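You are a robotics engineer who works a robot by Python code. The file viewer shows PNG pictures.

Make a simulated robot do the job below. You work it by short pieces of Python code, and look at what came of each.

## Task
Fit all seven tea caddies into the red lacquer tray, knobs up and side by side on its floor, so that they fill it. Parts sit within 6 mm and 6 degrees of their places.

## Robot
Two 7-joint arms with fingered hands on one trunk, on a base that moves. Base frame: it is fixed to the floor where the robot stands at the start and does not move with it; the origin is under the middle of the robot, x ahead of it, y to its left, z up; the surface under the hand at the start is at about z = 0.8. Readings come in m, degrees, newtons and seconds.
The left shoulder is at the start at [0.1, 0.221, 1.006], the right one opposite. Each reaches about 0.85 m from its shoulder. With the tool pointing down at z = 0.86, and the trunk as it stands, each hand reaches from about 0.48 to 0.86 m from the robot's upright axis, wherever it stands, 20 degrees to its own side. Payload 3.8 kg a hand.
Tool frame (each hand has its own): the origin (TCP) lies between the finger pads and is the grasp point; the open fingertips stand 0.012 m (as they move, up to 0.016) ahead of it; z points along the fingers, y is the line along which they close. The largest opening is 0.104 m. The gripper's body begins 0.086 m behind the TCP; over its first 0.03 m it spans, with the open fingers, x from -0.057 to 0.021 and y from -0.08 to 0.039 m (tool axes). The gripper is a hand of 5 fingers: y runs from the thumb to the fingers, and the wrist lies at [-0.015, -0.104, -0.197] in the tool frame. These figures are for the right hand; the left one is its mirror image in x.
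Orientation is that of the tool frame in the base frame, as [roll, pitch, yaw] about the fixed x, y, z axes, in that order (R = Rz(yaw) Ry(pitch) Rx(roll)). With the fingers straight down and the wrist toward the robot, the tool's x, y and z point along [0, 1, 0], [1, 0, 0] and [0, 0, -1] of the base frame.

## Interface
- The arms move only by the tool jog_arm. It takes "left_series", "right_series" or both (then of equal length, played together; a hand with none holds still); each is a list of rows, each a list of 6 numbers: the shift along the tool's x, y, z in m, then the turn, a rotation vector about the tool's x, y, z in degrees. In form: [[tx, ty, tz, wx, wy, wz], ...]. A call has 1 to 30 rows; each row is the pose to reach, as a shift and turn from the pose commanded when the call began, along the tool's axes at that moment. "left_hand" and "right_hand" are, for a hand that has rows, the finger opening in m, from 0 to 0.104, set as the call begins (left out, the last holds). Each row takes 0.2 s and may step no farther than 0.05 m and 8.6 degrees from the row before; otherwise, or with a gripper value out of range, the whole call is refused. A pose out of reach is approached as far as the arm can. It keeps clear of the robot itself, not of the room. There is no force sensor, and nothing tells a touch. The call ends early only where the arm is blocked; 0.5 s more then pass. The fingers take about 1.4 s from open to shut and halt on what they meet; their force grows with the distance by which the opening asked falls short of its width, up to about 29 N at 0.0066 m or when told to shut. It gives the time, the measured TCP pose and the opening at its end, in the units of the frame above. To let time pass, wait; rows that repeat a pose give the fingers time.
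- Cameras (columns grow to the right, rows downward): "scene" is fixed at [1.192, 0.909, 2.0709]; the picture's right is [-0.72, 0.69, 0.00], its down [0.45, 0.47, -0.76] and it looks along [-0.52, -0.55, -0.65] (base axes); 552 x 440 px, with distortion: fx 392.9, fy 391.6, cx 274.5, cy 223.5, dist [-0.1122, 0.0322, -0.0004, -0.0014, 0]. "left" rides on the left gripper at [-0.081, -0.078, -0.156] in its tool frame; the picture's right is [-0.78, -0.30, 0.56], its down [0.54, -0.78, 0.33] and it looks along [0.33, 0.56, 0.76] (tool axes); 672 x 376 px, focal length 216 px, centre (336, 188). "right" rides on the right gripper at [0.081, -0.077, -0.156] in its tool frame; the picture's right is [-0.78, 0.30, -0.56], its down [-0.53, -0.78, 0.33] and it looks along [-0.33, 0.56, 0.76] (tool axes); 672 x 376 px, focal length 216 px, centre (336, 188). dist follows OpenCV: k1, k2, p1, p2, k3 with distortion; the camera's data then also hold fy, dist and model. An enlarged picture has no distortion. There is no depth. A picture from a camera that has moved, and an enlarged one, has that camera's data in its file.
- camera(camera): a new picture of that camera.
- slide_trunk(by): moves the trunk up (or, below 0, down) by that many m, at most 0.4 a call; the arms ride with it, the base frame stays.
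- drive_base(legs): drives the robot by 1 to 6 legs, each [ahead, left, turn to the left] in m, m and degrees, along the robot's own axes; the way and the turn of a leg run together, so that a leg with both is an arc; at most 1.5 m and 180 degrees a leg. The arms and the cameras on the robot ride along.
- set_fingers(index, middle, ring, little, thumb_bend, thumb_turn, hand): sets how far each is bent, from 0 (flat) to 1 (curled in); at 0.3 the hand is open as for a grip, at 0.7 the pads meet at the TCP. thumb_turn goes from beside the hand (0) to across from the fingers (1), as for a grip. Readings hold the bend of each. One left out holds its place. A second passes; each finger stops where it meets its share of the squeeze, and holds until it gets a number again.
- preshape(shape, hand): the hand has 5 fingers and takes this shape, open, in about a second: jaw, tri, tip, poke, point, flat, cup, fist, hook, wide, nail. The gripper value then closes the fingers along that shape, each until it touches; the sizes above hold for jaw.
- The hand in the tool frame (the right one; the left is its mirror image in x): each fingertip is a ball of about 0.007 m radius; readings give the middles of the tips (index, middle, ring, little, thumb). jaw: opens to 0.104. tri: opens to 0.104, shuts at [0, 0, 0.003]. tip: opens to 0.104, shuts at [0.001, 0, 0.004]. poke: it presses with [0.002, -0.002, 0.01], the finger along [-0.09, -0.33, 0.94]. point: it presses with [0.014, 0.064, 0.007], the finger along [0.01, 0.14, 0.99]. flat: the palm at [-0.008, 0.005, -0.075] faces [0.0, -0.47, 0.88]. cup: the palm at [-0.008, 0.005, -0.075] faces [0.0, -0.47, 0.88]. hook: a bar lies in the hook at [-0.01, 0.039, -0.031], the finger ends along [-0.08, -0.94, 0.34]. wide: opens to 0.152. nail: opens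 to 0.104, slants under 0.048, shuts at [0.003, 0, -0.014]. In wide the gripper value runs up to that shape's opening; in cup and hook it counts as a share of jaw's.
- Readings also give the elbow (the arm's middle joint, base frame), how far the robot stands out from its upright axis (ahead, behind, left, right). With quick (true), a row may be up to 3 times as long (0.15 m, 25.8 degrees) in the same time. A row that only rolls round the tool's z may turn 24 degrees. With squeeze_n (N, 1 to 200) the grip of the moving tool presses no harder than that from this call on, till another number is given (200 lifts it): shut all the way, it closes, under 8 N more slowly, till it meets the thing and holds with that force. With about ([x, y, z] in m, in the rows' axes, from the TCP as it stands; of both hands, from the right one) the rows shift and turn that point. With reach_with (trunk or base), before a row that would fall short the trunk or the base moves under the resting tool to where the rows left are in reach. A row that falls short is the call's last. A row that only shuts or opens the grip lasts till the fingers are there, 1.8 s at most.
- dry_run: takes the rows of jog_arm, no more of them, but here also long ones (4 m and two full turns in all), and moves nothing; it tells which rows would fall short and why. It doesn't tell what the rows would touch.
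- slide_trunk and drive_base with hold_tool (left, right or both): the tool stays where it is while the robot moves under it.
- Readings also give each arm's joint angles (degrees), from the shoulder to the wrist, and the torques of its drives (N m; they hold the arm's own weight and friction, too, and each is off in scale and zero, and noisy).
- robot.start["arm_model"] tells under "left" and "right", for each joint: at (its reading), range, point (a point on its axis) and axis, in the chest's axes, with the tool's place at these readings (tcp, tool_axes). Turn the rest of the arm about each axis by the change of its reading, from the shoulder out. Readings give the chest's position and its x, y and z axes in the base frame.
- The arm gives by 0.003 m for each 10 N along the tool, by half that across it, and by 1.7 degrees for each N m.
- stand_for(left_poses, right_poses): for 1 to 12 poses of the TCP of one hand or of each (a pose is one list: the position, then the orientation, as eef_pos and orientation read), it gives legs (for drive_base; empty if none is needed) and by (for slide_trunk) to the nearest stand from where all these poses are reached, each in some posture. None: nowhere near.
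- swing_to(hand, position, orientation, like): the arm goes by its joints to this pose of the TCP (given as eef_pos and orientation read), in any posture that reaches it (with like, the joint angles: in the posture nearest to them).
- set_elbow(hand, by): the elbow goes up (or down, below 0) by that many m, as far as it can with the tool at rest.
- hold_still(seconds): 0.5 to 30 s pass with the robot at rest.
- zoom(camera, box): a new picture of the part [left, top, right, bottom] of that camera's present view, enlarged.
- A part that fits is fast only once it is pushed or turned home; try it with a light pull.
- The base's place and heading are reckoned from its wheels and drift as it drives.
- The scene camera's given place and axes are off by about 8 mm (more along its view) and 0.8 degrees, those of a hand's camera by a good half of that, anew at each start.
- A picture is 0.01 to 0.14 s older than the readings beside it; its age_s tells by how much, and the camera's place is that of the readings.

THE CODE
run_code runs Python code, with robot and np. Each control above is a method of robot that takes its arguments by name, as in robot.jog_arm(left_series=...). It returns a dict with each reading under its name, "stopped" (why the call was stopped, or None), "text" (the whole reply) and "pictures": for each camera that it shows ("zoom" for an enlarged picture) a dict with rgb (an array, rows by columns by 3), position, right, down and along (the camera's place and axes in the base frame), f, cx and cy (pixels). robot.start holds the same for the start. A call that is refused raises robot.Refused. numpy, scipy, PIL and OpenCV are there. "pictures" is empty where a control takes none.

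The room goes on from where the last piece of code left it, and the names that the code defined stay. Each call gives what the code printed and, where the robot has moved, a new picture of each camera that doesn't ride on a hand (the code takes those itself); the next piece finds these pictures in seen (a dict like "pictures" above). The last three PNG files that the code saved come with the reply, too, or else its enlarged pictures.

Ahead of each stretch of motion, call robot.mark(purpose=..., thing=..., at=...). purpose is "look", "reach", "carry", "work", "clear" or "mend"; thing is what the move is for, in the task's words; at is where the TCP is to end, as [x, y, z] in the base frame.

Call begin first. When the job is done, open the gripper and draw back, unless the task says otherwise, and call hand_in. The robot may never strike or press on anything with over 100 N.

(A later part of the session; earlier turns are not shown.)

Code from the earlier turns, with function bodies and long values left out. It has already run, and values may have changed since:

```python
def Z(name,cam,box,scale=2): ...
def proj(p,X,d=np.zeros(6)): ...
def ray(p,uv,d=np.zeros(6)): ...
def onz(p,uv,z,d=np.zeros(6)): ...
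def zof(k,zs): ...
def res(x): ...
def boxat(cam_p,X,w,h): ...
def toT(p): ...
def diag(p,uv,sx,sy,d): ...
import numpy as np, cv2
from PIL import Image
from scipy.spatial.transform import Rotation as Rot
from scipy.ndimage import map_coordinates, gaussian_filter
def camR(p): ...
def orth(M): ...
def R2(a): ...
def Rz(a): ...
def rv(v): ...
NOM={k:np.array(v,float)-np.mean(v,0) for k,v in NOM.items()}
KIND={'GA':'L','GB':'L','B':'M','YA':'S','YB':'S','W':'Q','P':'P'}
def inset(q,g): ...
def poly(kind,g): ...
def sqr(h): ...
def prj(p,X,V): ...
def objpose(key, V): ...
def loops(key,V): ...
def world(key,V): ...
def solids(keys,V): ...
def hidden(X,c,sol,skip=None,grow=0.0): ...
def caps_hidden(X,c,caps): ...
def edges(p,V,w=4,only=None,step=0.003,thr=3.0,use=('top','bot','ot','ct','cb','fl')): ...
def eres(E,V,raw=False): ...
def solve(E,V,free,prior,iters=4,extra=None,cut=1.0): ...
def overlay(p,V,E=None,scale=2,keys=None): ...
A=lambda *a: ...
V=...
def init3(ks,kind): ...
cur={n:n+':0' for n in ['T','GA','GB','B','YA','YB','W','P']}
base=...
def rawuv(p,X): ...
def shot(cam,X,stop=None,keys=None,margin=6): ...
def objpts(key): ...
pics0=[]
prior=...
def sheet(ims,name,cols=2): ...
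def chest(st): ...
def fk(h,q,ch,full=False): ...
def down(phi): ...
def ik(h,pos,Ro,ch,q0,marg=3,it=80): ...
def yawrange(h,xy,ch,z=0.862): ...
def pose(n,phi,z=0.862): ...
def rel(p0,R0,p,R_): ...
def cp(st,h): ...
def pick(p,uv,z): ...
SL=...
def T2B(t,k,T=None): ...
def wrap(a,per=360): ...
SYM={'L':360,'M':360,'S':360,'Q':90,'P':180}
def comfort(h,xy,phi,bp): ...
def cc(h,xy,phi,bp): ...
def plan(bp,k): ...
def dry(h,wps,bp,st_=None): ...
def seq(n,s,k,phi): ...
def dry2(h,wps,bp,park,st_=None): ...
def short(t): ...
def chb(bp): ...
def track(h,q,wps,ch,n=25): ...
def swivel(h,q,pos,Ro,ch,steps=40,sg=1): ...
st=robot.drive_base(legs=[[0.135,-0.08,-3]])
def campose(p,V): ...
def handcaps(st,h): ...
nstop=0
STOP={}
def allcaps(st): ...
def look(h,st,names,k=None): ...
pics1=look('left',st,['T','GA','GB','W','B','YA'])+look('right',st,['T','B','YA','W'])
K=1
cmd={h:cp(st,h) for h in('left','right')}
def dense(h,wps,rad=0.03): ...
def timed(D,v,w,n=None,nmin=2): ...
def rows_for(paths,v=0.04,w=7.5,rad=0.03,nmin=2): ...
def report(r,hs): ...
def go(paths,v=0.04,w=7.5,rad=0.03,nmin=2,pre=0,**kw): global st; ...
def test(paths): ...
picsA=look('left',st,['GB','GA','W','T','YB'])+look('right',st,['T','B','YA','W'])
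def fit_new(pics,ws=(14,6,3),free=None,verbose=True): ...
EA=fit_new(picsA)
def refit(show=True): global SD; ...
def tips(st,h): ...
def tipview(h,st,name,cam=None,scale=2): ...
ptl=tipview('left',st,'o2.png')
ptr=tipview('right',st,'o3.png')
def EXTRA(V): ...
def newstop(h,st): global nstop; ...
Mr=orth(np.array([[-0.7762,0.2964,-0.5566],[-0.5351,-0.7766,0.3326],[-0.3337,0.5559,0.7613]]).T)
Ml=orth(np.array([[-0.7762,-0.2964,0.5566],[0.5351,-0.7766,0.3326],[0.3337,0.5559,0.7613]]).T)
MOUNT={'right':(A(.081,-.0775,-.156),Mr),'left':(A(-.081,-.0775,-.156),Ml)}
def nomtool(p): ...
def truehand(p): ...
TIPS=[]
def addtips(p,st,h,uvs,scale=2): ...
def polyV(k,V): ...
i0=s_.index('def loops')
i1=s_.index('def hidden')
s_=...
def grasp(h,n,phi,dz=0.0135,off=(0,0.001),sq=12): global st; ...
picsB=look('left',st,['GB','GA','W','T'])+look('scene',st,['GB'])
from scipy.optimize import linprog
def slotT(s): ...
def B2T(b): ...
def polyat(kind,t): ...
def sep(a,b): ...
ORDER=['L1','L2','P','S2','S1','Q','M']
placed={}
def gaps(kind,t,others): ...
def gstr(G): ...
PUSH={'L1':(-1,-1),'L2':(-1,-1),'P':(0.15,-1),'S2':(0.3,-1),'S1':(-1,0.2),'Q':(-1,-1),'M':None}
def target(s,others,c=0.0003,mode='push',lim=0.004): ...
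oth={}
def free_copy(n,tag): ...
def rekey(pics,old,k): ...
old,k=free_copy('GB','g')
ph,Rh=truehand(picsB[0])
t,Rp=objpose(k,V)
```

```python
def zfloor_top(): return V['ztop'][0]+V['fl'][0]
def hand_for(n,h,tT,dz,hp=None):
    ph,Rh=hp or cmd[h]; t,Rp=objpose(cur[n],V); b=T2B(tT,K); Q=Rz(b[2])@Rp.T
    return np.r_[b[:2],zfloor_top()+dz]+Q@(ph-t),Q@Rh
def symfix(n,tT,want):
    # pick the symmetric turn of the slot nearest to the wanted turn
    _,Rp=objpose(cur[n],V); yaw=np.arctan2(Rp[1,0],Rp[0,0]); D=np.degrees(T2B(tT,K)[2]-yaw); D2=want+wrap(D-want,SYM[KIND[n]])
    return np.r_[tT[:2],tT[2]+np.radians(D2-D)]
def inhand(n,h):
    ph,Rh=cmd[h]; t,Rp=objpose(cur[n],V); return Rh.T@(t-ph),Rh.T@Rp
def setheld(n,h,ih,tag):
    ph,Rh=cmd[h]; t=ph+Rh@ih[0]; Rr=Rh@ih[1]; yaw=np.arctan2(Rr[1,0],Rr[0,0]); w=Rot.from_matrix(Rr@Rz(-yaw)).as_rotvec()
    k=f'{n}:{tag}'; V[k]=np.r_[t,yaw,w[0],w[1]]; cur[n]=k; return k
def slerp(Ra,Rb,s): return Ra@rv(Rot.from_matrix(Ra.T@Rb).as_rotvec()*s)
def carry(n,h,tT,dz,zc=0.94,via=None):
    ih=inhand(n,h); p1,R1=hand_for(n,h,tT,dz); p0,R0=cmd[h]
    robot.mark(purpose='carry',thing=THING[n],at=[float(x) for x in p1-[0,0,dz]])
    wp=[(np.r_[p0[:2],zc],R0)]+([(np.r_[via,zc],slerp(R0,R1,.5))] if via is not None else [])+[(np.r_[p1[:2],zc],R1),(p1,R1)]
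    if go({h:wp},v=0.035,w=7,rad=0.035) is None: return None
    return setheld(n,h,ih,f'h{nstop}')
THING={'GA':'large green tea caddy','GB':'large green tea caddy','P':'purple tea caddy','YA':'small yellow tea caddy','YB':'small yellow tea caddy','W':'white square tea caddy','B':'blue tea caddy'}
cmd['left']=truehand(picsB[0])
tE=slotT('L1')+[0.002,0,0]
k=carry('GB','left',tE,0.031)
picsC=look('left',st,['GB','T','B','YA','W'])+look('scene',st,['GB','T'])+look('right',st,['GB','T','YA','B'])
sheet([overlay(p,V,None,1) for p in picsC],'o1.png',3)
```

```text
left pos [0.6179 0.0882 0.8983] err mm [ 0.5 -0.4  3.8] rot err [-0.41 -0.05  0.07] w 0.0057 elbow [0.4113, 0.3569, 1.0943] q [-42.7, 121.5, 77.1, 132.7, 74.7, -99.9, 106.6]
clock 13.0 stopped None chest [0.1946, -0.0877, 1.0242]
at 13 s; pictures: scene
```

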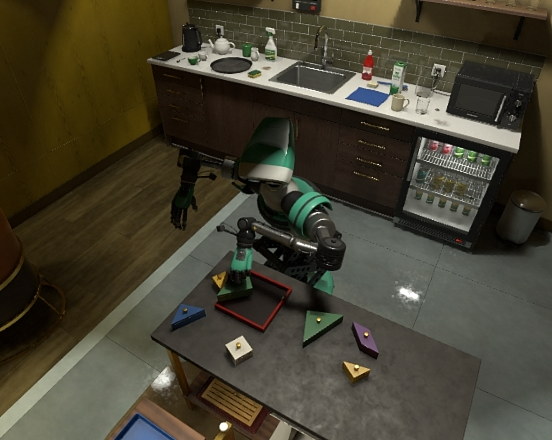

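View /workdir/runs/start0/o1.png

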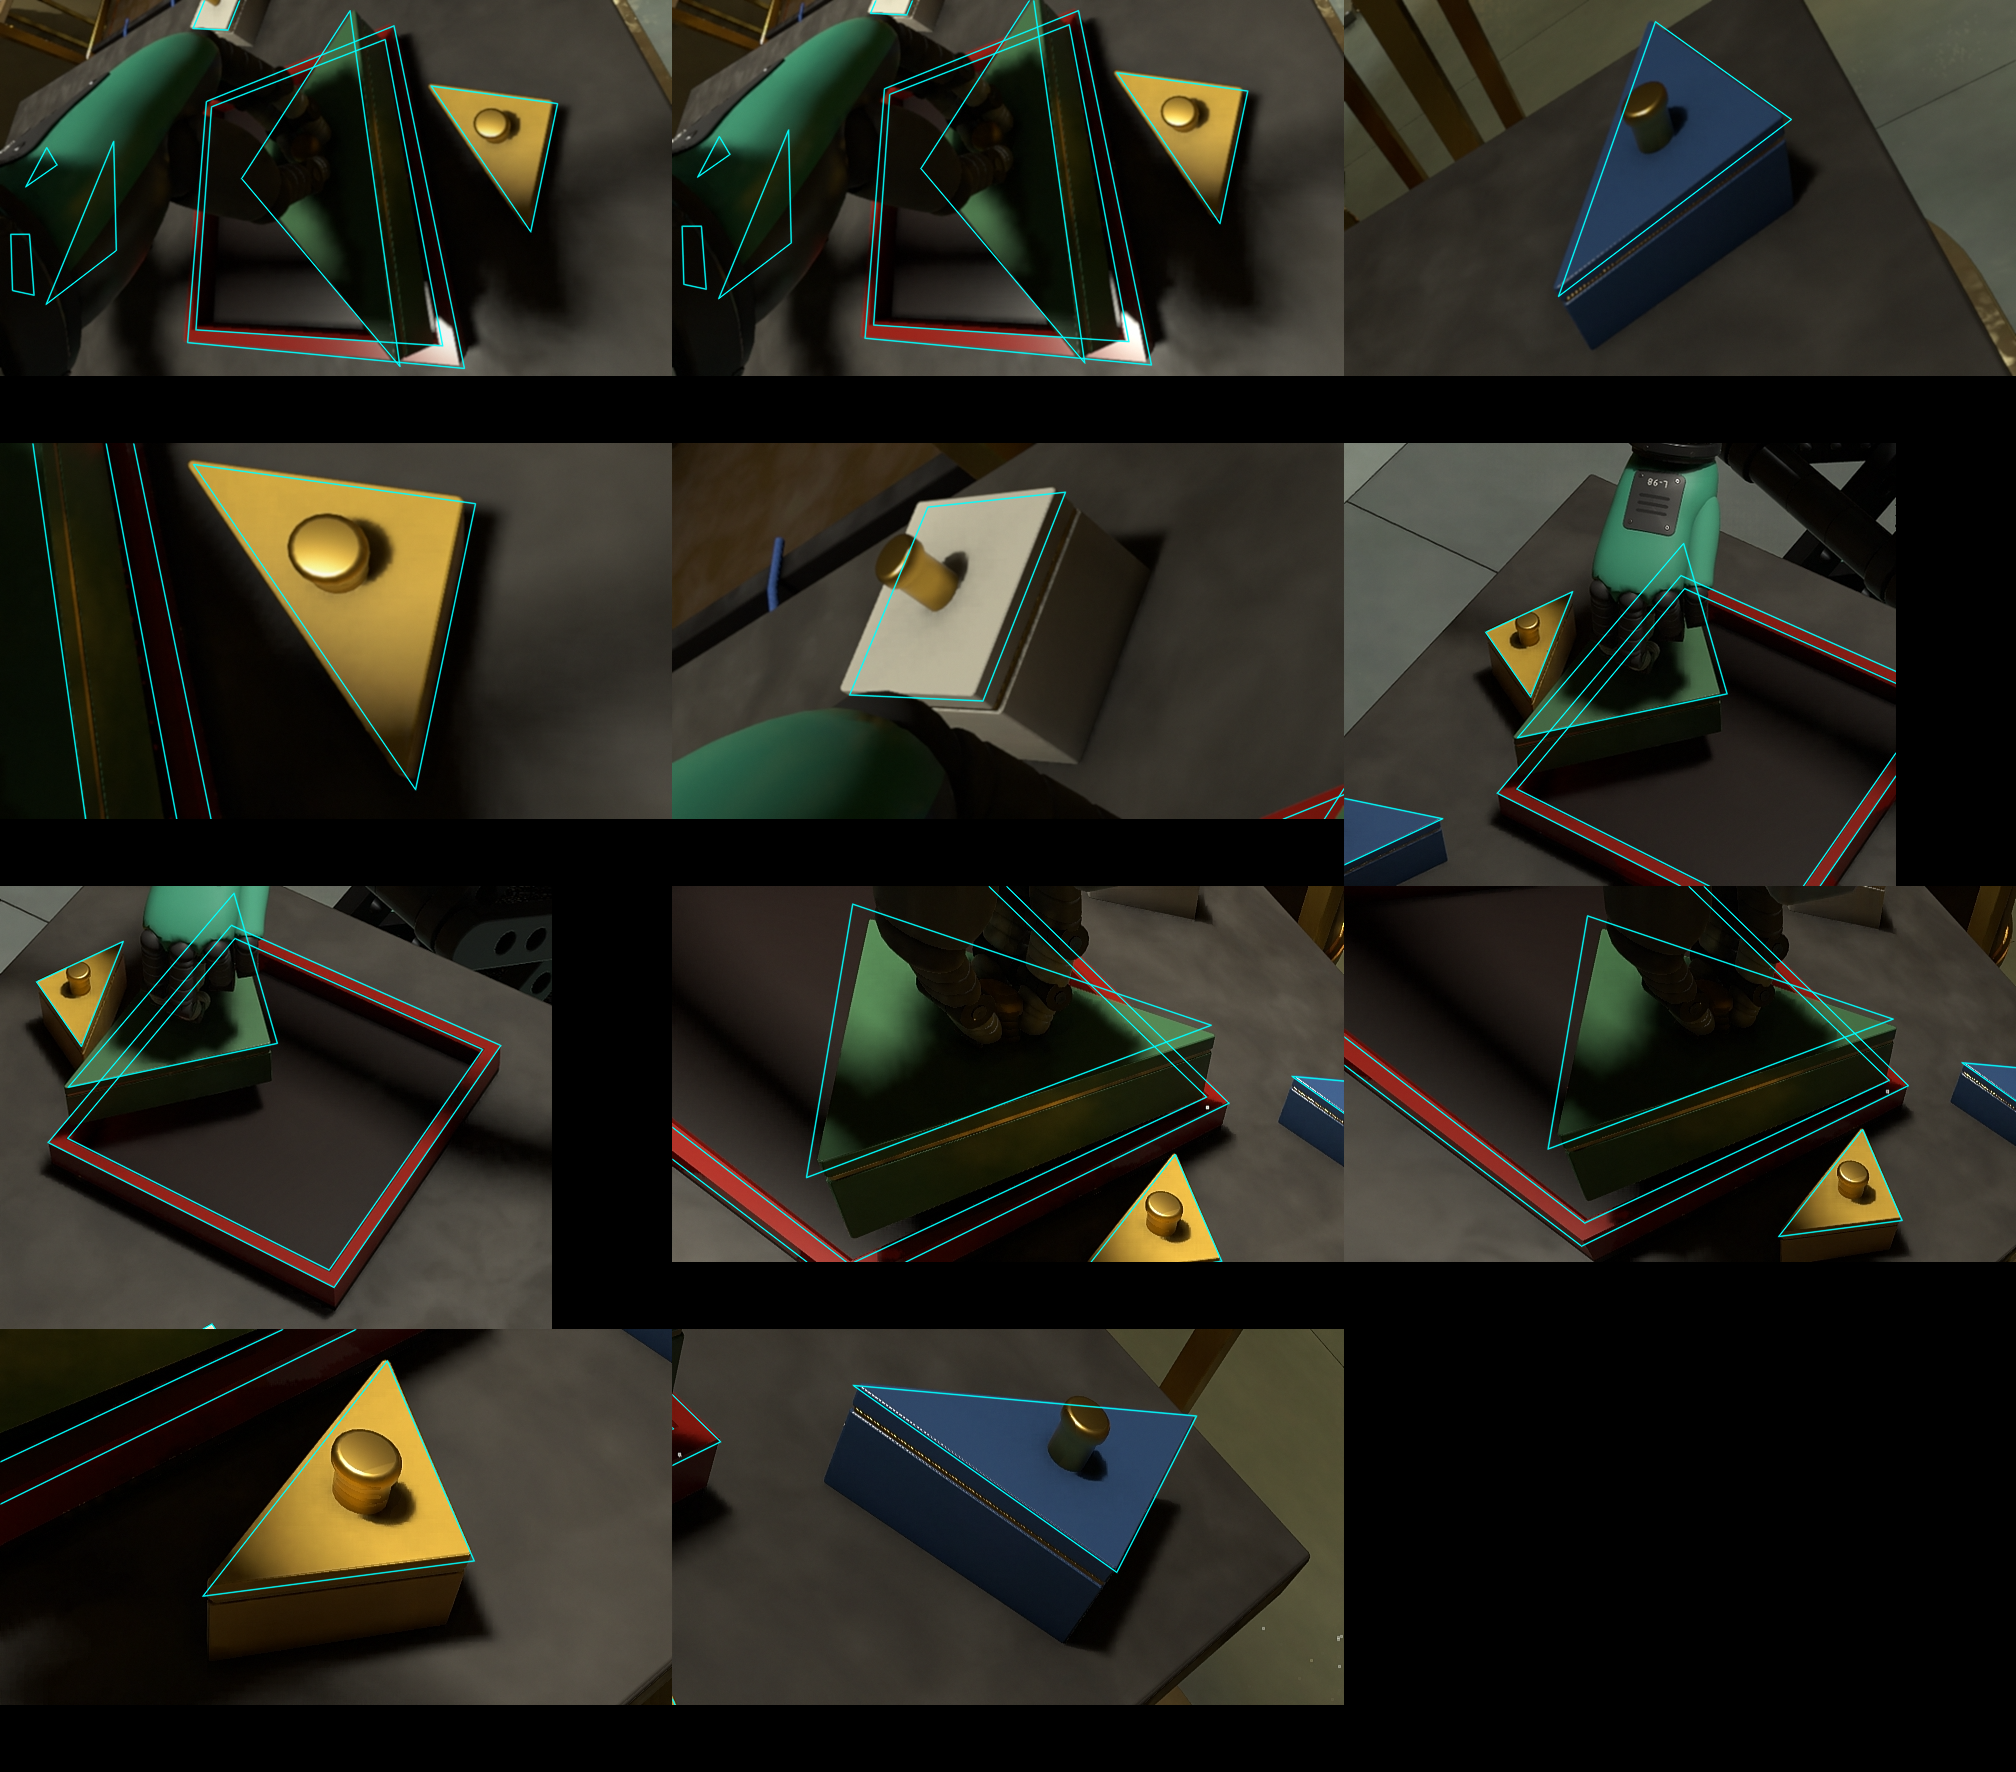

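```python
def prep(p):
    if '_g' not in p: p['_g']=gaussian_filter((255*(p['rgb']/255.)**0.7).astype(np.float32),(0.8,0.8,0))
def getE(pics,w,keys=None,use=None):
    out=[]
    for p in pics:
        prep(p)
        if keys is not None and p['main'] not in keys: continue
        out+=edges(p,V,w,only=[p['main']],thr=2.5,use=use or(('top','ot') if w>5 else('top','bot','ot','cb','fl')))
    return out
def prune(E,tol=1.2):
    out=[]
    for e,d in zip(E,eres(E,V,True)):
        mmpx=np.linalg.norm(objpose(e['key'],V)[0]-e['p']['position'])/e['p']['f']*1000; t=max(tol,0.35/mmpx); ok=np.abs(d)<t
        if ok.sum()>=3 and ok.mean()>0.45: out.append(dict(e,s=e['s'][ok],uv=e['uv'][ok],n=e['n'][ok]))
    return out
def measure(pics,mov,ws=(14,7,4),loose=.003):
    stops=sorted({p['stop'] for p in pics if p.get('stop')}); stat=[p['main'] for p in pics if p['main'] not in mov]
    pr=dict(prior)
    for k in stops: pr[k]=(np.zeros(6),[.005]*3+[.01]*3)
    for k in mov: pr[k]=(V[k].copy(),[loose,loose,loose,.04,.03,.03] if len(V[k])==6 else [loose,loose,.04])
    if stops:
        for w in ws: solve(getE([p for p in pics if p.get('stop')],w,stat),V,stops,pr,cut=max(1,w/5),iters=3)
    if mov:
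        for w in ws: solve(getE(pics,w,mov),V,mov,pr,cut=max(1,w/5),iters=3)
    for w in (3,2.5):
        E=getE(pics,w); solve(E,V,stops+mov,pr,iters=2)
        E=prune(E); sd,med=solve(E,V,stops+mov,pr,iters=2)
    print('median px %.2f'%med,{k:(sd[k]*1000).round(2) for k in mov}); return E
def show(pics,E,name='o1.png',cols=3):
    ims=[]
    for p in pics:
        q=p['rgb']; p['rgb']=(255*(q/255.)**0.6).astype(np.uint8); im=overlay(p,V,E,1,keys=[p['main']]); p['rgb']=q; ims.append(im)
    sheet(ims,name,cols)
def state(n,s):
    t,Rp=objpose(cur[n],V); yaw=np.arctan2(Rp[1,0],Rp[0,0]); out=None
    for nm,pt in(('top',t),('bottom',t-Rp[:,2]*V['H'][0])):
        tt=B2T(np.r_[pt[:2],yaw]); d=tt-slotT(s); d[2]=np.radians(wrap(np.degrees(d[2]),SYM[KIND[n]]))
        print(nm,'shift mm',(d[:2]*1000).round(2),'yaw %.2f'%np.degrees(d[2]),gstr(gaps(KIND[n],tt,{a:b for a,b in placed.items() if a!=s})))
    print('height over floor %.1f mm'%((t[2]-zfloor_top())*1000),'tilt',np.degrees(Rot.from_matrix(Rp@Rz(-yaw)).as_rotvec()[:2]).round(2))
def gstr(G): return {k:round(float(v[0])*1000,1) for k,v in G.items()}
def handerr(h,p):
    ph,Rh=truehand(p); print('hand - cmd mm',((ph-cmd[h][0])*1000).round(2),'deg',np.degrees(Rot.from_matrix(Rh@cmd[h][1].T).as_rotvec()).round(2)); return ph,Rh
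EC=measure(picsC,[cur['GB']]); state('GB','L1'); ph,Rh=handerr('left',picsC[0]); t,Rp=objpose(cur['GB'],V); print('in hand',Rh.T@(t-ph))
print([(k,V[k]) for k in V if k.startswith('stop')][-2:])
show(picsC,EC)
```

```text
median px 0.25 {'GB:h5': array([0.21, 0.15, 0.29, 2.35, 6.23, 4.78])}
top shift mm [-2.63 -0.59] yaw -0.93 {'far': 1.6, 'near': 1.7, 'right': -3.0}
bottom shift mm [-4.72  3.54] yaw -0.93 {'far': 5.8, 'near': -2.4, 'right': -5.1}
height over floor 32.3 mm tilt [-4.05  4.25]
hand - cmd mm [ 1.74 -1.78  4.61] deg [-0.57  0.8  -0.3 ]
in hand [-0.0019  0.0003  0.0172]
[('stop6l', array([-0.0017, -0.0017, -0.0006, -0.007 ,  0.0083,  0.0137])), ('stop7r', array([-0.0087, -0.0001,  0.002 ,  0.0014,  0.0182,  0.0007]))]
at 13 s; pictures: none, as the robot has not moved
```

View /workdir/runs/start0/o1.png

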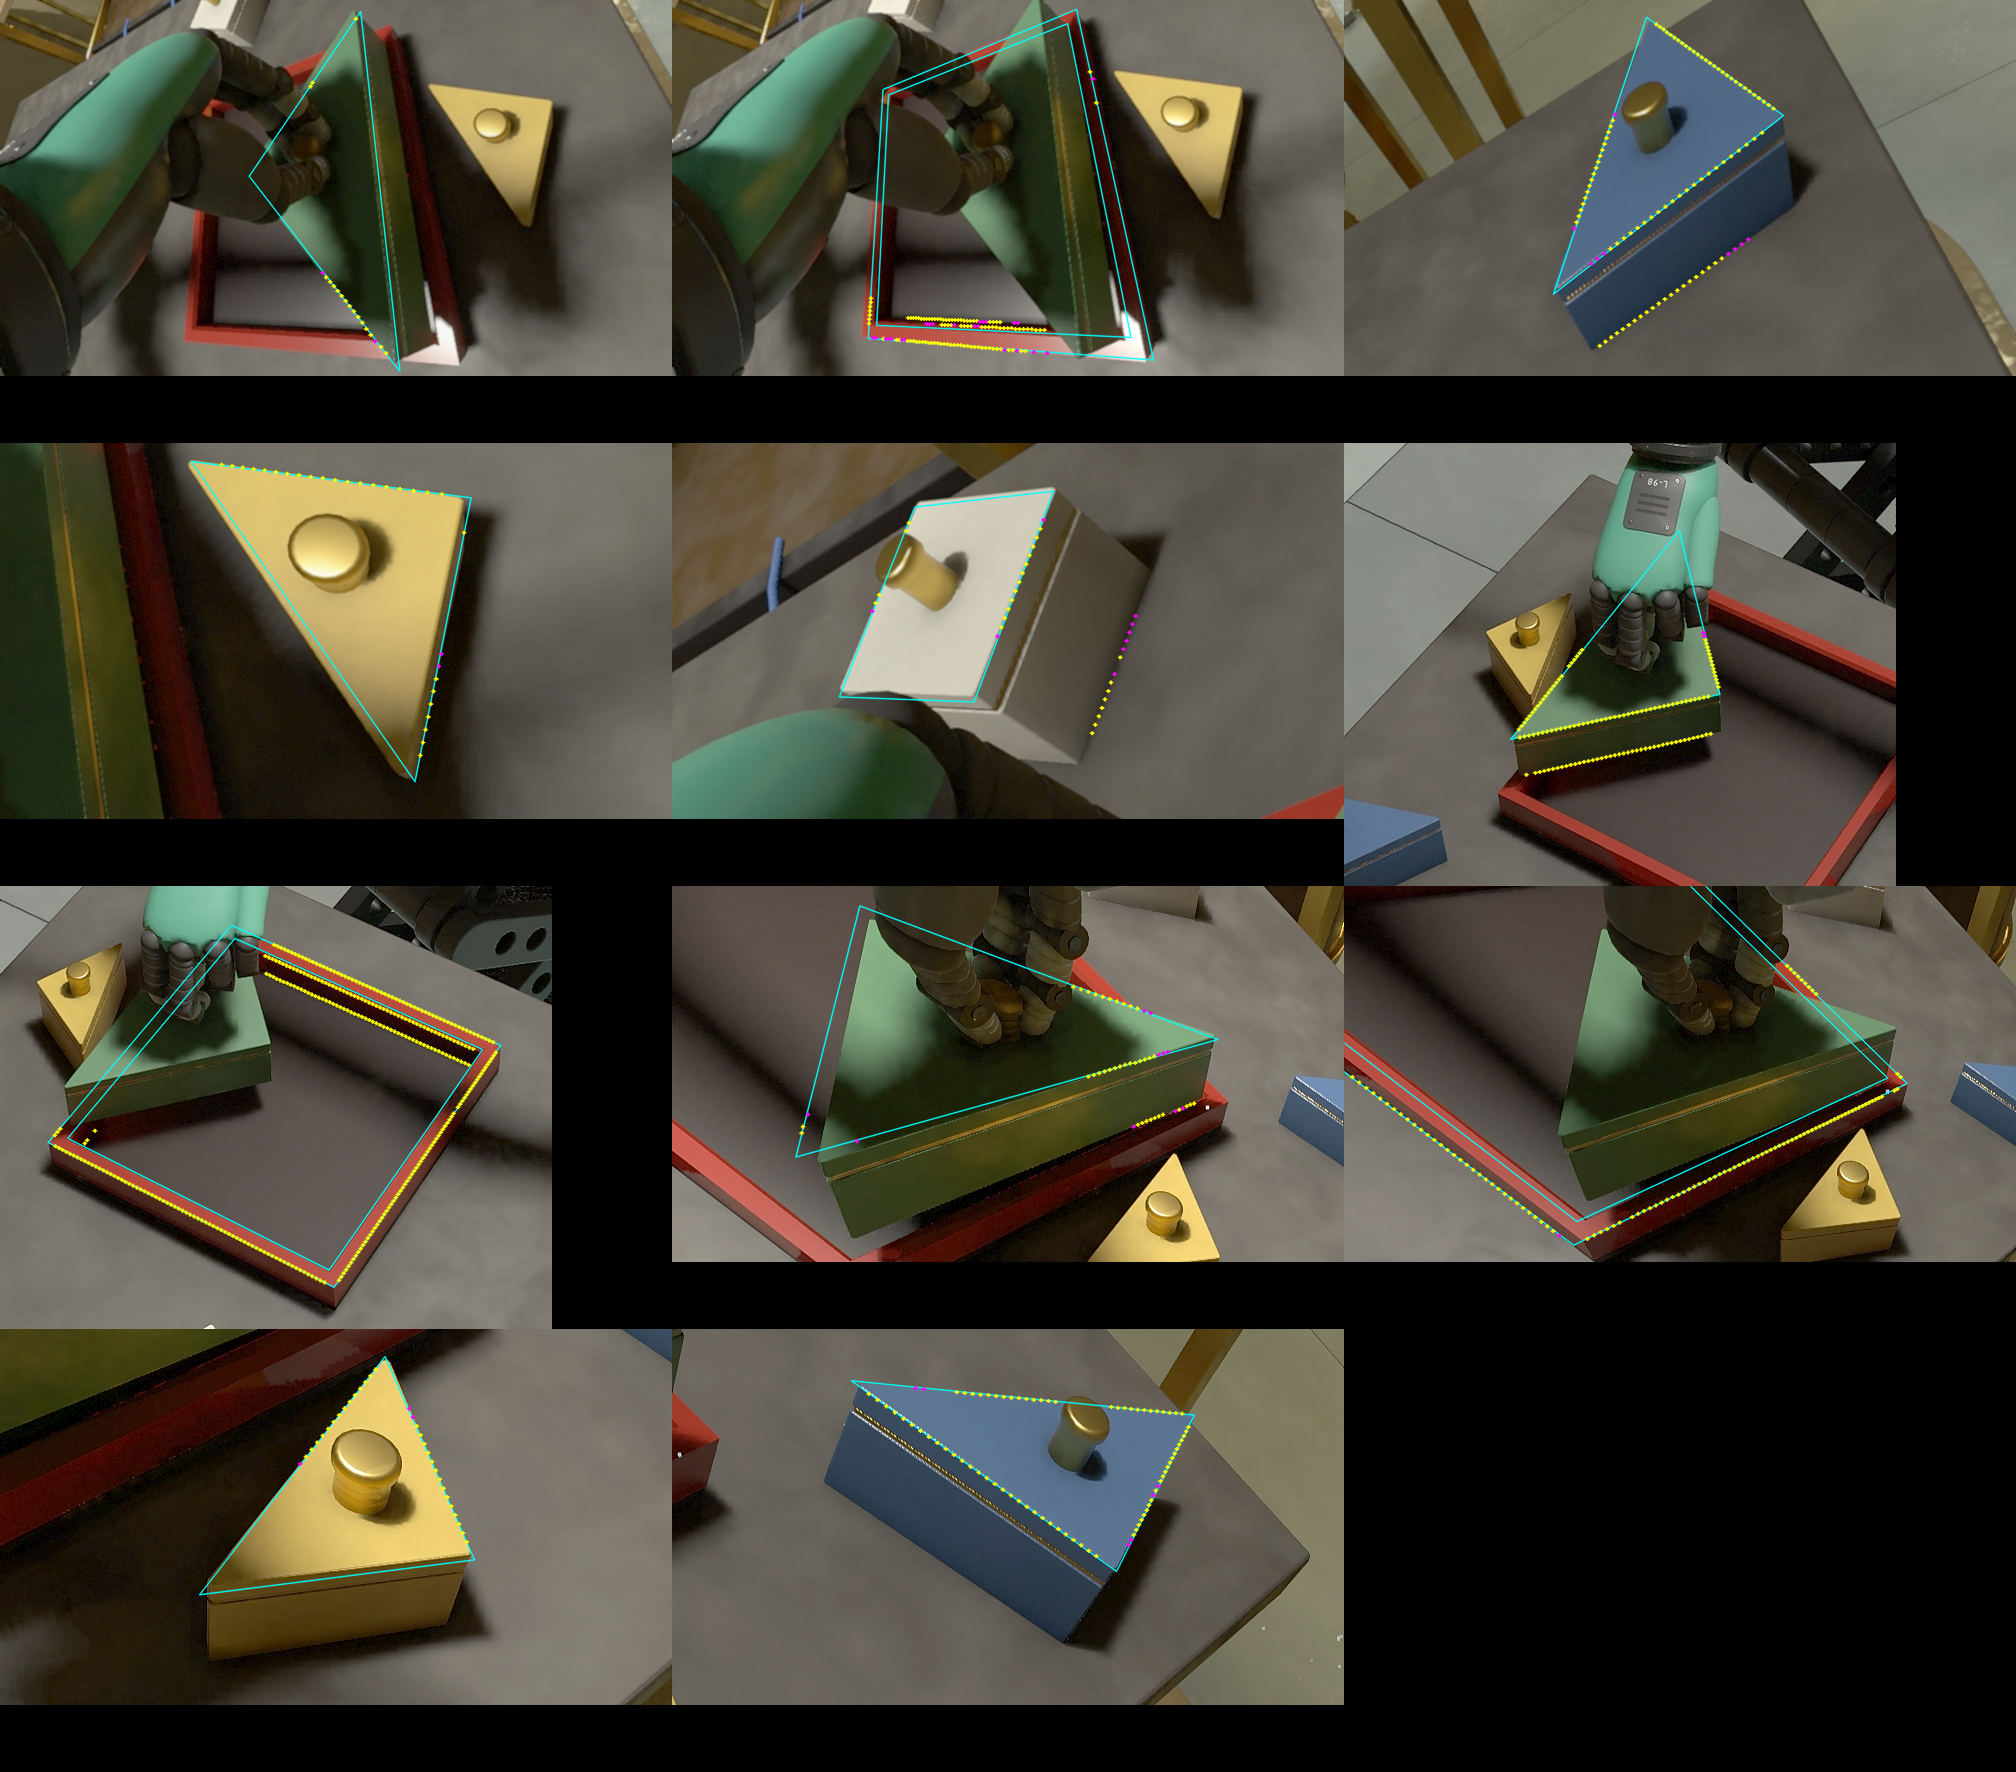

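```python
from scipy.ndimage import gaussian_filter1d, maximum_filter1d
def samples(p,V,key,step=0.003,bord=6):
    Hh,Ww=p['rgb'].shape[:2]; c,Rc=campose(p,V); sol=solids(p['keys'],V); out=[]; t,R=objpose(key,V)
    for nm,Q in world(key,V).items():
        for i in range(len(Q)):
            a,b=Q[i],Q[(i+1)%len(Q)]; Ln=np.linalg.norm(b-a); nout=np.cross(b-a,R[:,2])/Ln
            v=c-(a+b)/2; v/=np.linalg.norm(v); fc=nout@v
            if nm=='bot' and fc<0.12: continue
            if nm in('cb','fl') and fc>-0.15: continue
            if nm=='ct':
                if fc<=0 or fc/max(v[2],1e-3)<0.9: continue
            m=0.005; s=np.arange(m,Ln-m+1e-9,step)/Ln; X=a+(b-a)*s[:,None]
            ok=((X-c)@Rc[:,2])>0.03
            ok&=~hidden(X,c,sol,key,0.0015 if nm!='top' else -0.0005)
            if key.startswith('T:'): ok&=~hidden(X+0.0006*R[:,2]-(0.001*nout if nm in('fl','cb') else 0),c,[z for z in sol if z[0]==key],None,-0.0002)
            if p.get('caps'): ok&=~caps_hidden(X,c,p['caps'])
            if ok.sum()<3: continue
            s=s[ok]; X=X[ok]; uv=prj(p,X,V); tg=prj(p,X+(b-a)*1e-3,V)-uv; tg/=np.linalg.norm(tg,axis=1)[:,None]; nn=np.c_[tg[:,1],-tg[:,0]]
            ok=(uv[:,0]>bord)&(uv[:,0]<Ww-bord)&(uv[:,1]>bord)&(uv[:,1]<Hh-bord)
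            if ok.sum()>=3: out.append(dict(p=p,key=key,nm=nm,i=i,s=s[ok],uv=uv[ok],n=nn[ok],tg=tg[ok],sig=1))
    return out
def coarse(pics,keys,par,sig,W=40,N=1500,seed=0,verbose=False):
    S=[]
    for p in pics:
        prep(p)
        if p['main'] in keys: S+=samples(p,V,p['main'],0.004)
    S=[e for e in S if e['nm']!='ct']
    if not S: return
    o=np.arange(-W-1,W+1.01,0.5); prof=[]
    for e in S:
        G=e['uv'][:,None,None]+e['n'][:,None,None]*o[None,:,None,None]+e['tg'][:,None,None]*np.array([-3,-1.5,0,1.5,3.])[None,None,:,None]-0.5
        pr=np.stack([map_coordinates(e['p']['_g'][...,ch],[G[...,1],G[...,0]],order=1,mode='nearest').mean(2) for ch in range(3)],-1)
        g=np.linalg.norm(pr[:,4:]-pr[:,:-4],axis=2)/2
        g=np.maximum(0,g-0.7*gaussian_filter1d(g,8,axis=1)); pk=(g>=maximum_filter1d(g,5,axis=1))*g/(g+2.0)
        prof.append(pk*(1 if e['nm'] in('top','ot') else 0.7))
    prof=np.concatenate(prof); r0=np.concatenate(eres(S,V,True)); J=[]
    for j in range(len(V[par])):
        V2=dict(V); V2[par]=V[par].copy(); V2[par][j]+=1e-6; J.append((np.concatenate(eres(S,V2,True))-r0)/1e-6)
    J=np.array(J)*np.array(sig)[:,None]; rng=np.random.default_rng(seed); ar=np.arange(len(r0)); oo=o[2:-2]
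    def field(sg):
        k=np.exp(-0.5*(np.arange(-int(6*sg)-1,int(6*sg)+2)*0.5/sg)**2); F=np.zeros_like(prof); h=len(k)//2; Pd=np.pad(prof,((0,0),(h,h)))
        for a,kk in enumerate(k): F=np.maximum(F,kk*Pd[:,a:a+prof.shape[1]])
        return F
    def score(F,X):
        idx=np.clip(np.rint((X@J-oo[0])*2).astype(int),0,F.shape[1]-1); return F[ar[None,:],idx].mean(1)-0.002*(X**2).sum(1)
    X=rng.normal(size=(N*4,len(sig)))*rng.choice([0.5,1,1.5],size=(N*4,1)); JJ=J@J.T/J.shape[1]
    for sg in (6,4,3,2,1.5,1,1,0.8):
        F=field(sg); Lc=np.linalg.cholesky(np.linalg.inv(JJ/sg**2+np.eye(len(sig))*4))
        for rep in range(3):
            sc=score(F,X); top=X[np.argsort(-sc)[:60]]
            X=np.r_[top,top[rng.integers(0,len(top),N)]+rng.normal(size=(N,len(sig)))@Lc.T*rng.choice([.25,.5,1.],size=(N,1))]
    sc=score(F,X); V[par]=V[par]+X[sc.argmax()]*np.array(sig)
    if verbose: print(par,'score %.2f'%sc.max(),X[sc.argmax()].round(2))
def measure(pics,mov,loose=.003,fresh=True,tilt=.02):
    stops=sorted({p['stop'] for p in pics if p.get('stop')}); stat=[p['main'] for p in pics if p['main'] not in mov]
    pr=dict(prior)
    for k in stops: pr[k]=(np.zeros(6),[.004]*3+[.008]*3)
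    for k in mov: pr[k]=(V[k].copy(),[loose,loose,loose,.03,tilt,tilt] if len(V[k])==6 else [loose,loose,.03])
    if fresh:
        for k in stops:
            V[k]=np.zeros(6); coarse([p for p in pics if p.get('stop')==k],stat,k,[.0025]*3+[.005]*3,verbose=True)
        for k in mov: coarse(pics,[k],k,pr[k][1],verbose=True)
    for w in (2.5,2.5,2):
        E=getE(pics,w); solve(E,V,stops+mov,pr,iters=2,cut=0.7)
        E=prune(E); sd,med=solve(E,V,stops+mov,pr,iters=2,cut=0.7)
    print('median px %.2f'%med,{k:(sd[k]*1000).round(2) for k in mov}); return E
EA=measure(picsA,[]); show(picsA,EA,'o2.png'); print(V['stop3l'],V['stop4r'])
setheld('GB','left',(A(0.0003,0.0012,0.0139),cmd['left'][1].T@Rz(T2B(tE,K)[2])),'h5')
EC=measure(picsC,[cur['GB']]); state('GB','L1'); ph,Rh=handerr('left',picsC[0]); t,Rp=objpose(cur['GB'],V); print('in hand',Rh.T@(t-ph))
print([(k,V[k]) for k in V if k.startswith('stop')][-2:])
show(picsC,EC,'o3.png')
```

```text
stop3l score 0.71 [0.73 0.21 0.3  0.61 0.38 0.04]
stop4r score 0.70 [ 1.15  1.48 -0.62  0.89 -0.6  -0.34]
median px 0.20 {}
[0.0016 0.0005 0.0008 0.0031 0.0027 0.0003] [ 0.0027  0.0037 -0.0015  0.0045 -0.0027 -0.0018]
stop6l score 0.64 [ 1.21  0.7  -0.    0.2  -0.13 -0.17]
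stop7r score 0.73 [ 1.1   1.31 -0.44  0.74 -0.57 -0.47]
GB:h5 score 0.60 [ 0.75 -1.64  0.44  0.12 -4.39  2.58]
median px 0.21 {'GB:h5': array([0.14, 0.13, 0.22, 2.1 , 4.76, 3.3 ])}
top shift mm [-3.03 -0.9 ] yaw 0.12 {'far': 0.7, 'near': 2.7, 'right': -2.0}
bottom shift mm [-5.48  2.14] yaw 0.12 {'far': 3.8, 'near': -0.4, 'right': -4.4}
height over floor 32.0 mm tilt [-4.08  2.81]
hand - cmd mm [ 0.76 -4.04  1.52] deg [-0.28 -0.04  0.24]
in hand [-0.001   0.0022  0.0144]
[('stop6l', array([ 0.0028,  0.0016, -0.0001,  0.0008,  0.0002, -0.0007])), ('stop7r', array([ 0.0024,  0.0037, -0.0011,  0.0044, -0.0023, -0.0016]))]
at 13 s; pictures: none, as the robot has not moved
```

View /workdir/runs/start0/o3.png

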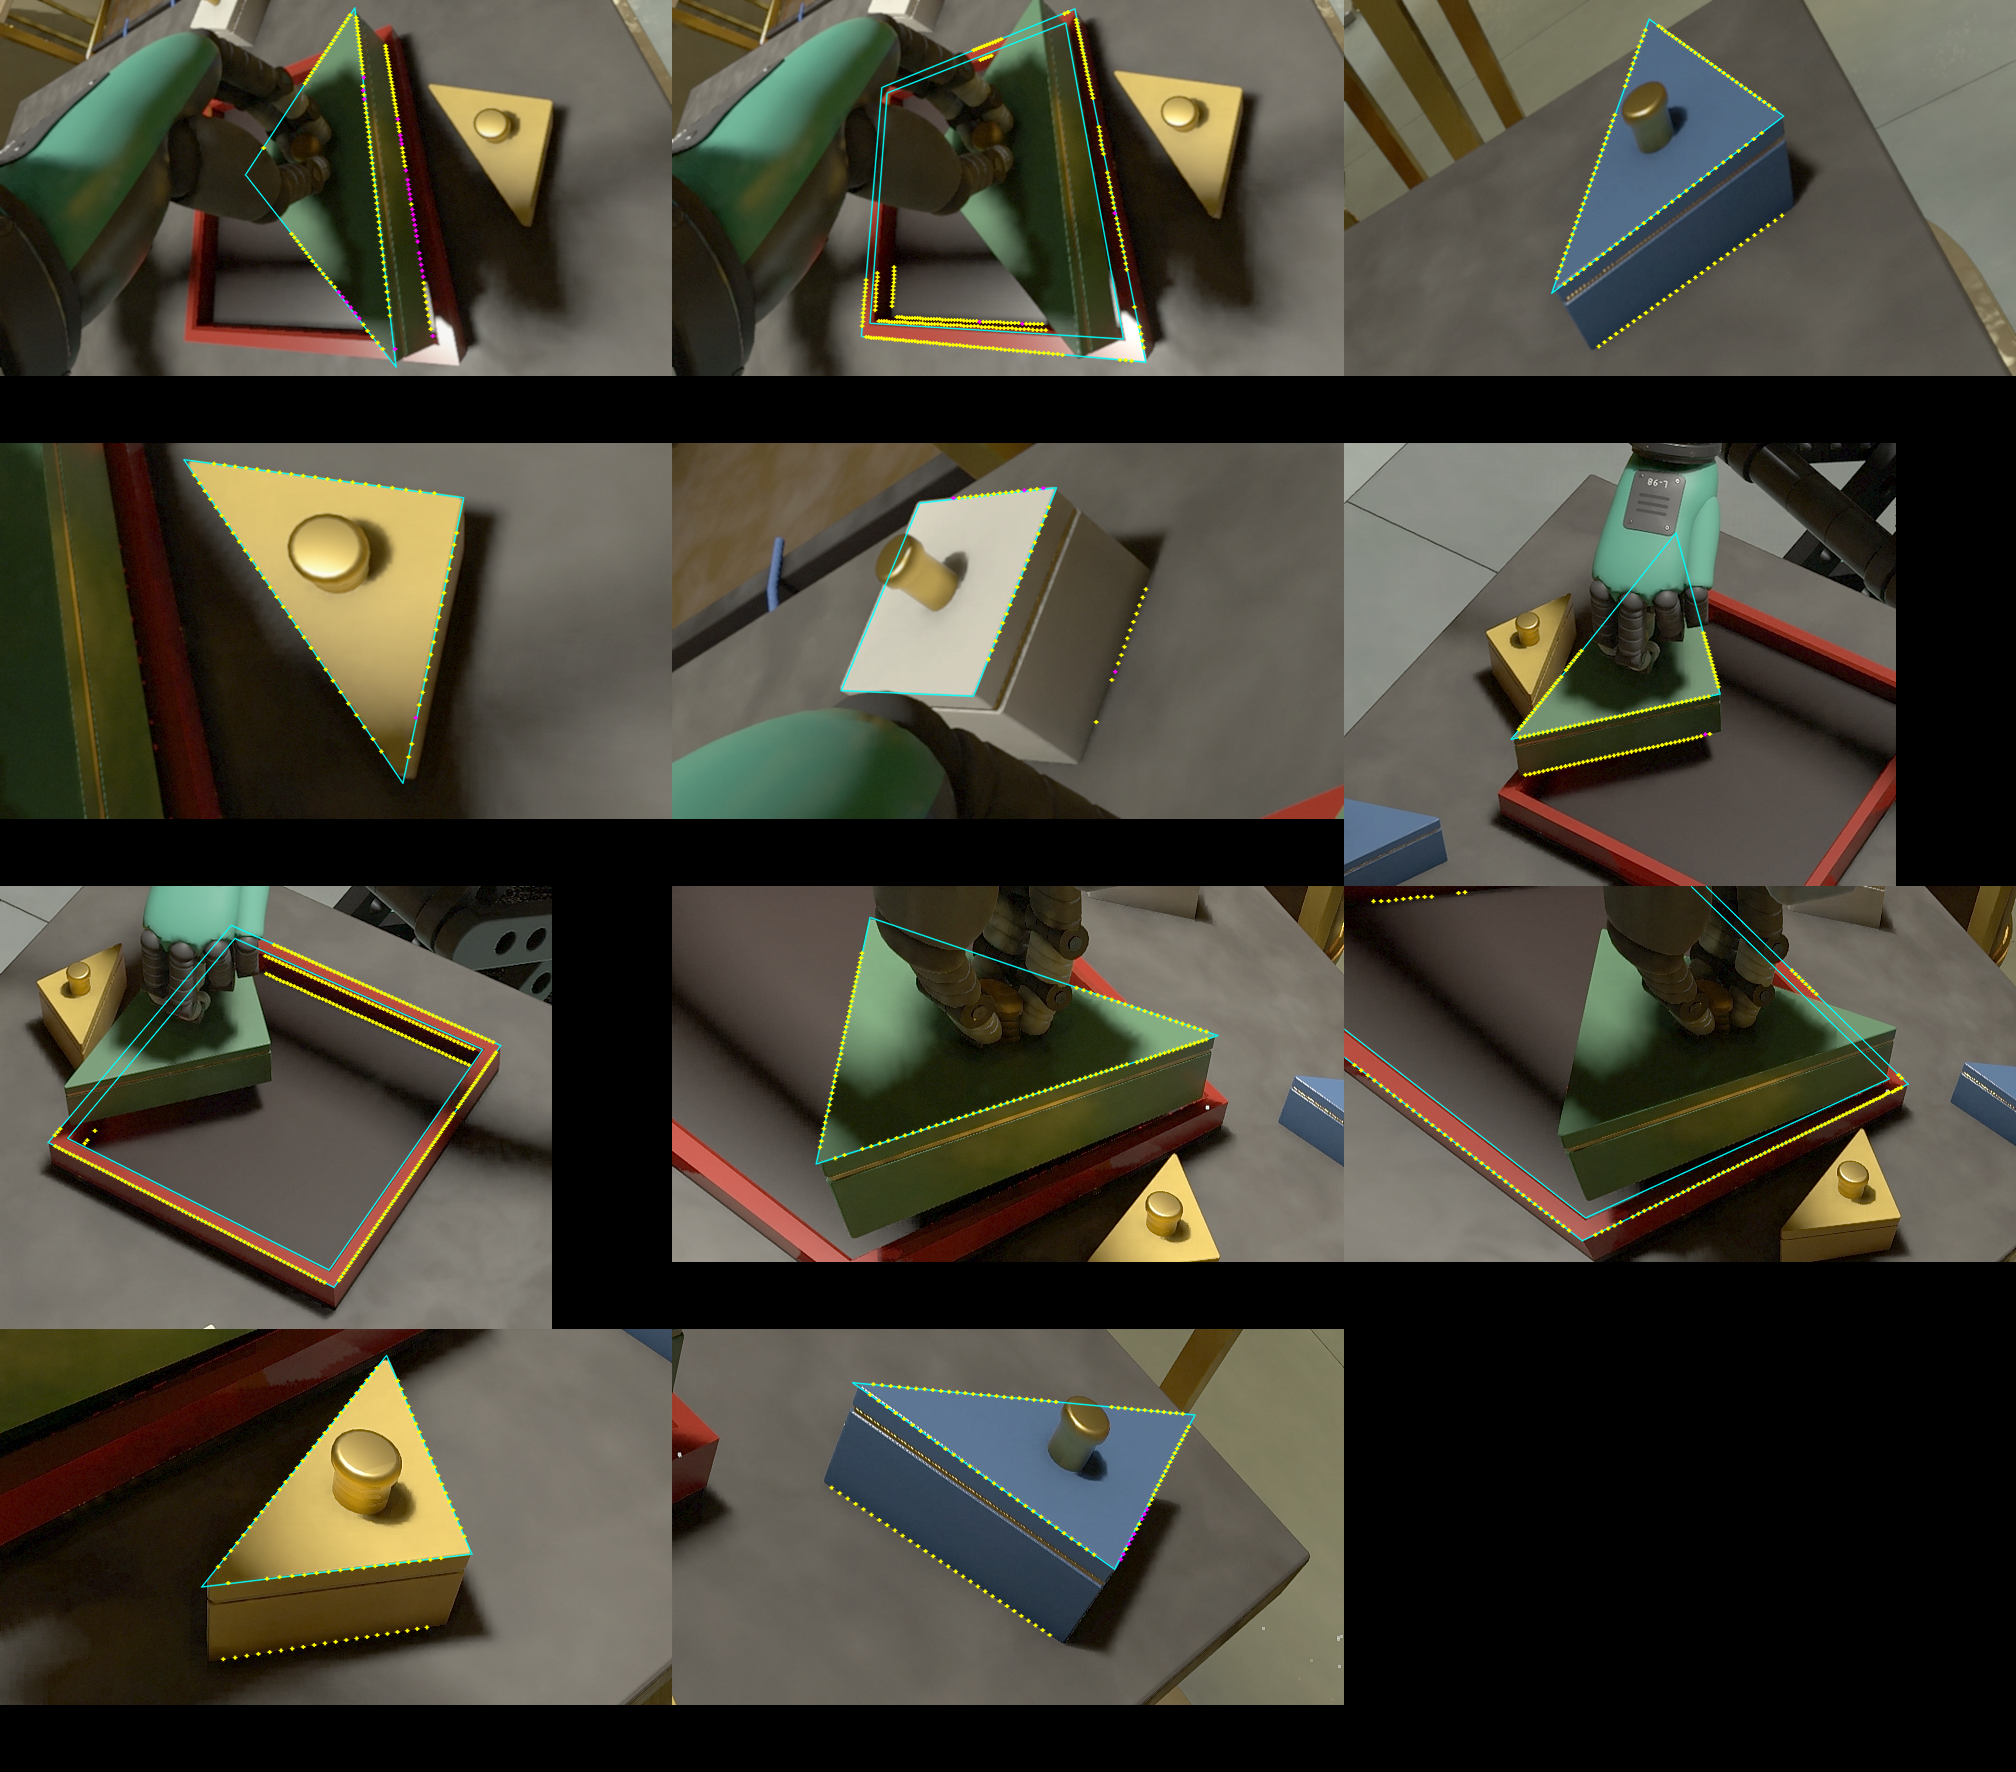

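```python
E0=prune(getE(pics0,2.5)); E1=prune(getE(pics1,2.5)); EB=measure(picsB,['GB:g'])
EALL=E0+E1+EA+EB+EC
refit(); print(EXTRA(V))
state('GB','L1'); ph,Rh=handerr('left',picsC[0]); t,Rp=objpose(cur['GB'],V); print('in hand',Rh.T@(t-ph),'tilt in tool',np.degrees(np.cross([0,0,-1],Rh.T@Rp[:,2])))
print(st['left_fingertips'],st['left_bend'])
pk=shot('right',np.r_[[t+[0,0,.03]],[t]],stop=base['right']['stop'],margin=14); Image.fromarray((255*(pk['rgb']/255.)**0.55).astype(np.uint8)).resize((1344,752),Image.BICUBIC).save('k1.png')
pk=shot('left',np.r_[[t+[0,0,.03]],[t]],stop=base['left']['stop'],margin=14); Image.fromarray((255*(pk['rgb']/255.)**0.55).astype(np.uint8)).resize((1344,752),Image.BICUBIC).save('k2.png')
```

```text
stop5l score 0.82 [ 0.1   0.1   0.42 -0.32  0.35  0.97]
GB:g score 0.58 [ 0.04 -0.01  0.06 -0.04  0.   -0.  ]
median px 0.31 {'GB:g': array([0.2 , 0.2 , 0.43, 1.92, 4.26, 4.67])}
median px 0.16548599004848097
Ds [-0.006   0.0046  0.0021 -0.0147 -0.0048 -0.0023] [0.0021 0.0015 0.0029 0.0007 0.0015 0.0013]
Dr [-0.0017 -0.003   0.0053 -0.0034 -0.0045 -0.0064] [0.0006 0.0006 0.001  0.0021 0.0021 0.0023]
Dl [ 0.004   0.0027 -0.0021  0.0048  0.0049  0.0049] [0.0006 0.0006 0.0012 0.002  0.002  0.0022]
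ztop [0.8439] [0.0013]
H [0.0451] [0.0001]
zrim [0.8283] [0.0013]
fl [0.0073] [0.0004]
ho [0.1109] [0.0002]
hi [0.1008] [0.0003]
cd [0.0033] [0.0003]
T:0 [0.5997 0.1536 0.2898] [0.0008 0.0007 0.002 ]
GA:0 [0.5144 0.4158 0.6501] [0.001  0.001  0.0021]
GB:0 [0.7109 0.478  3.0551] [0.0011 0.001  0.0022]
B:0 [0.8442 0.0442 0.5761] [0.001  0.0008 0.0023]
YA:0 [ 0.6482 -0.0003  1.3916] [0.0008 0.0007 0.0024]
YB:0 [0.5636 0.6303 2.8232] [0.0013 0.0013 0.0044]
W:0 [ 0.7924  0.2952 -0.1712] [0.001  0.0008 0.0026]
P:0 [0.4391 0.5755 0.9928] [0.0012 0.0013 0.0026]
odo [ 0.0001 -0.0006  0.0001] [0.0015 0.0017 0.0029]
stop1l [ 0.     -0.0003 -0.0001 -0.0017 -0.0004 -0.0006] [0.0008 0.0007 0.0008 0.0019 0.0019 0.0019]
stop2r [ 0.0002 -0.0018  0.0002 -0.0032 -0.0013 -0.0001] [0.0008 0.0008 0.0008 0.0021 0.0021 0.0021]
stop3l [ 0.0011  0.0002 -0.0002  0.0027  0.0022  0.0001] [0.0008 0.0009 0.0008 0.002  0.0021 0.002 ]
stop4r [ 0.0003  0.0001 -0.0004  0.0019 -0.0001 -0.0018] [0.0009 0.0009 0.0008 0.0021 0.0021 0.0021]
stop0l [-0.0001 -0.     -0.0002  0.0009 -0.0007 -0.0003] [0.0011 0.0011 0.001  0.0023 0.002  0.0026]
stop0r [ 0.0003 -0.0002 -0.0004 -0.0005  0.0007 -0.0006] [0.0011 0.0012 0.0009 0.0025 0.0022 0.0027]
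U [0.0499] [0.0001]
g [0.0003] [0.0001]
stop5l [-0.0001  0.0003 -0.0001 -0.0011  0.0013  0.0033] [0.0008 0.0009 0.0008 0.0024 0.002  0.0023]
GB:g [ 0.7108  0.4788  0.8445  3.0536  0.0035 -0.0044] [0.0011 0.0011 0.0013 0.0026 0.0041 0.0045]
GB:h5 [ 0.6204  0.087   0.8831 -2.0632 -0.0763  0.0503] [0.0008 0.0007 0.0012 0.0028 0.0046 0.0033]
stop6l [ 0.0002  0.0014  0.0006  0.0009  0.0001 -0.0012] [0.0009 0.0008 0.0008 0.0019 0.002  0.002 ]
stop7r [ 0.      0.0001  0.0001  0.0017  0.0003 -0.0017] [0.0009 0.0009 0.0008 0.0021 0.0021 0.0022]
[ 1.9285 -1.2979 -0.0827  0.0465 -1.8282  0.9095 -0.8862  1.3225  0.017  -0.0208  0.3972 -0.8084]
top shift mm [-3.16 -0.85] yaw 0.21 {'far': 0.7, 'near': 2.7, 'right': -2.2}
bottom shift mm [-5.8  2.3] yaw 0.21 {'far': 3.9, 'near': -0.5, 'right': -4.8}
height over floor 31.9 mm tilt [-4.37  2.88]
hand - cmd mm [ 0.76 -1.59  2.52] deg [-0.28 -0.06  0.27]
in hand [-0.0011  0.002   0.0139] tilt in tool [ 4.     -1.6264  0.    ]
[[-0.0099, 0.0102, 0.0044], [0.0091, 0.009, 0.0034], [0.0252, -0.005, -0.0653], [0.0371, -0.0046, -0.07], [-0.0004, -0.0101, 0.0026]] [0.67, 0.7, 1.0, 1.0, 0.68, 1.0]
at 13 s; pictures: k1.png, k2.png
```

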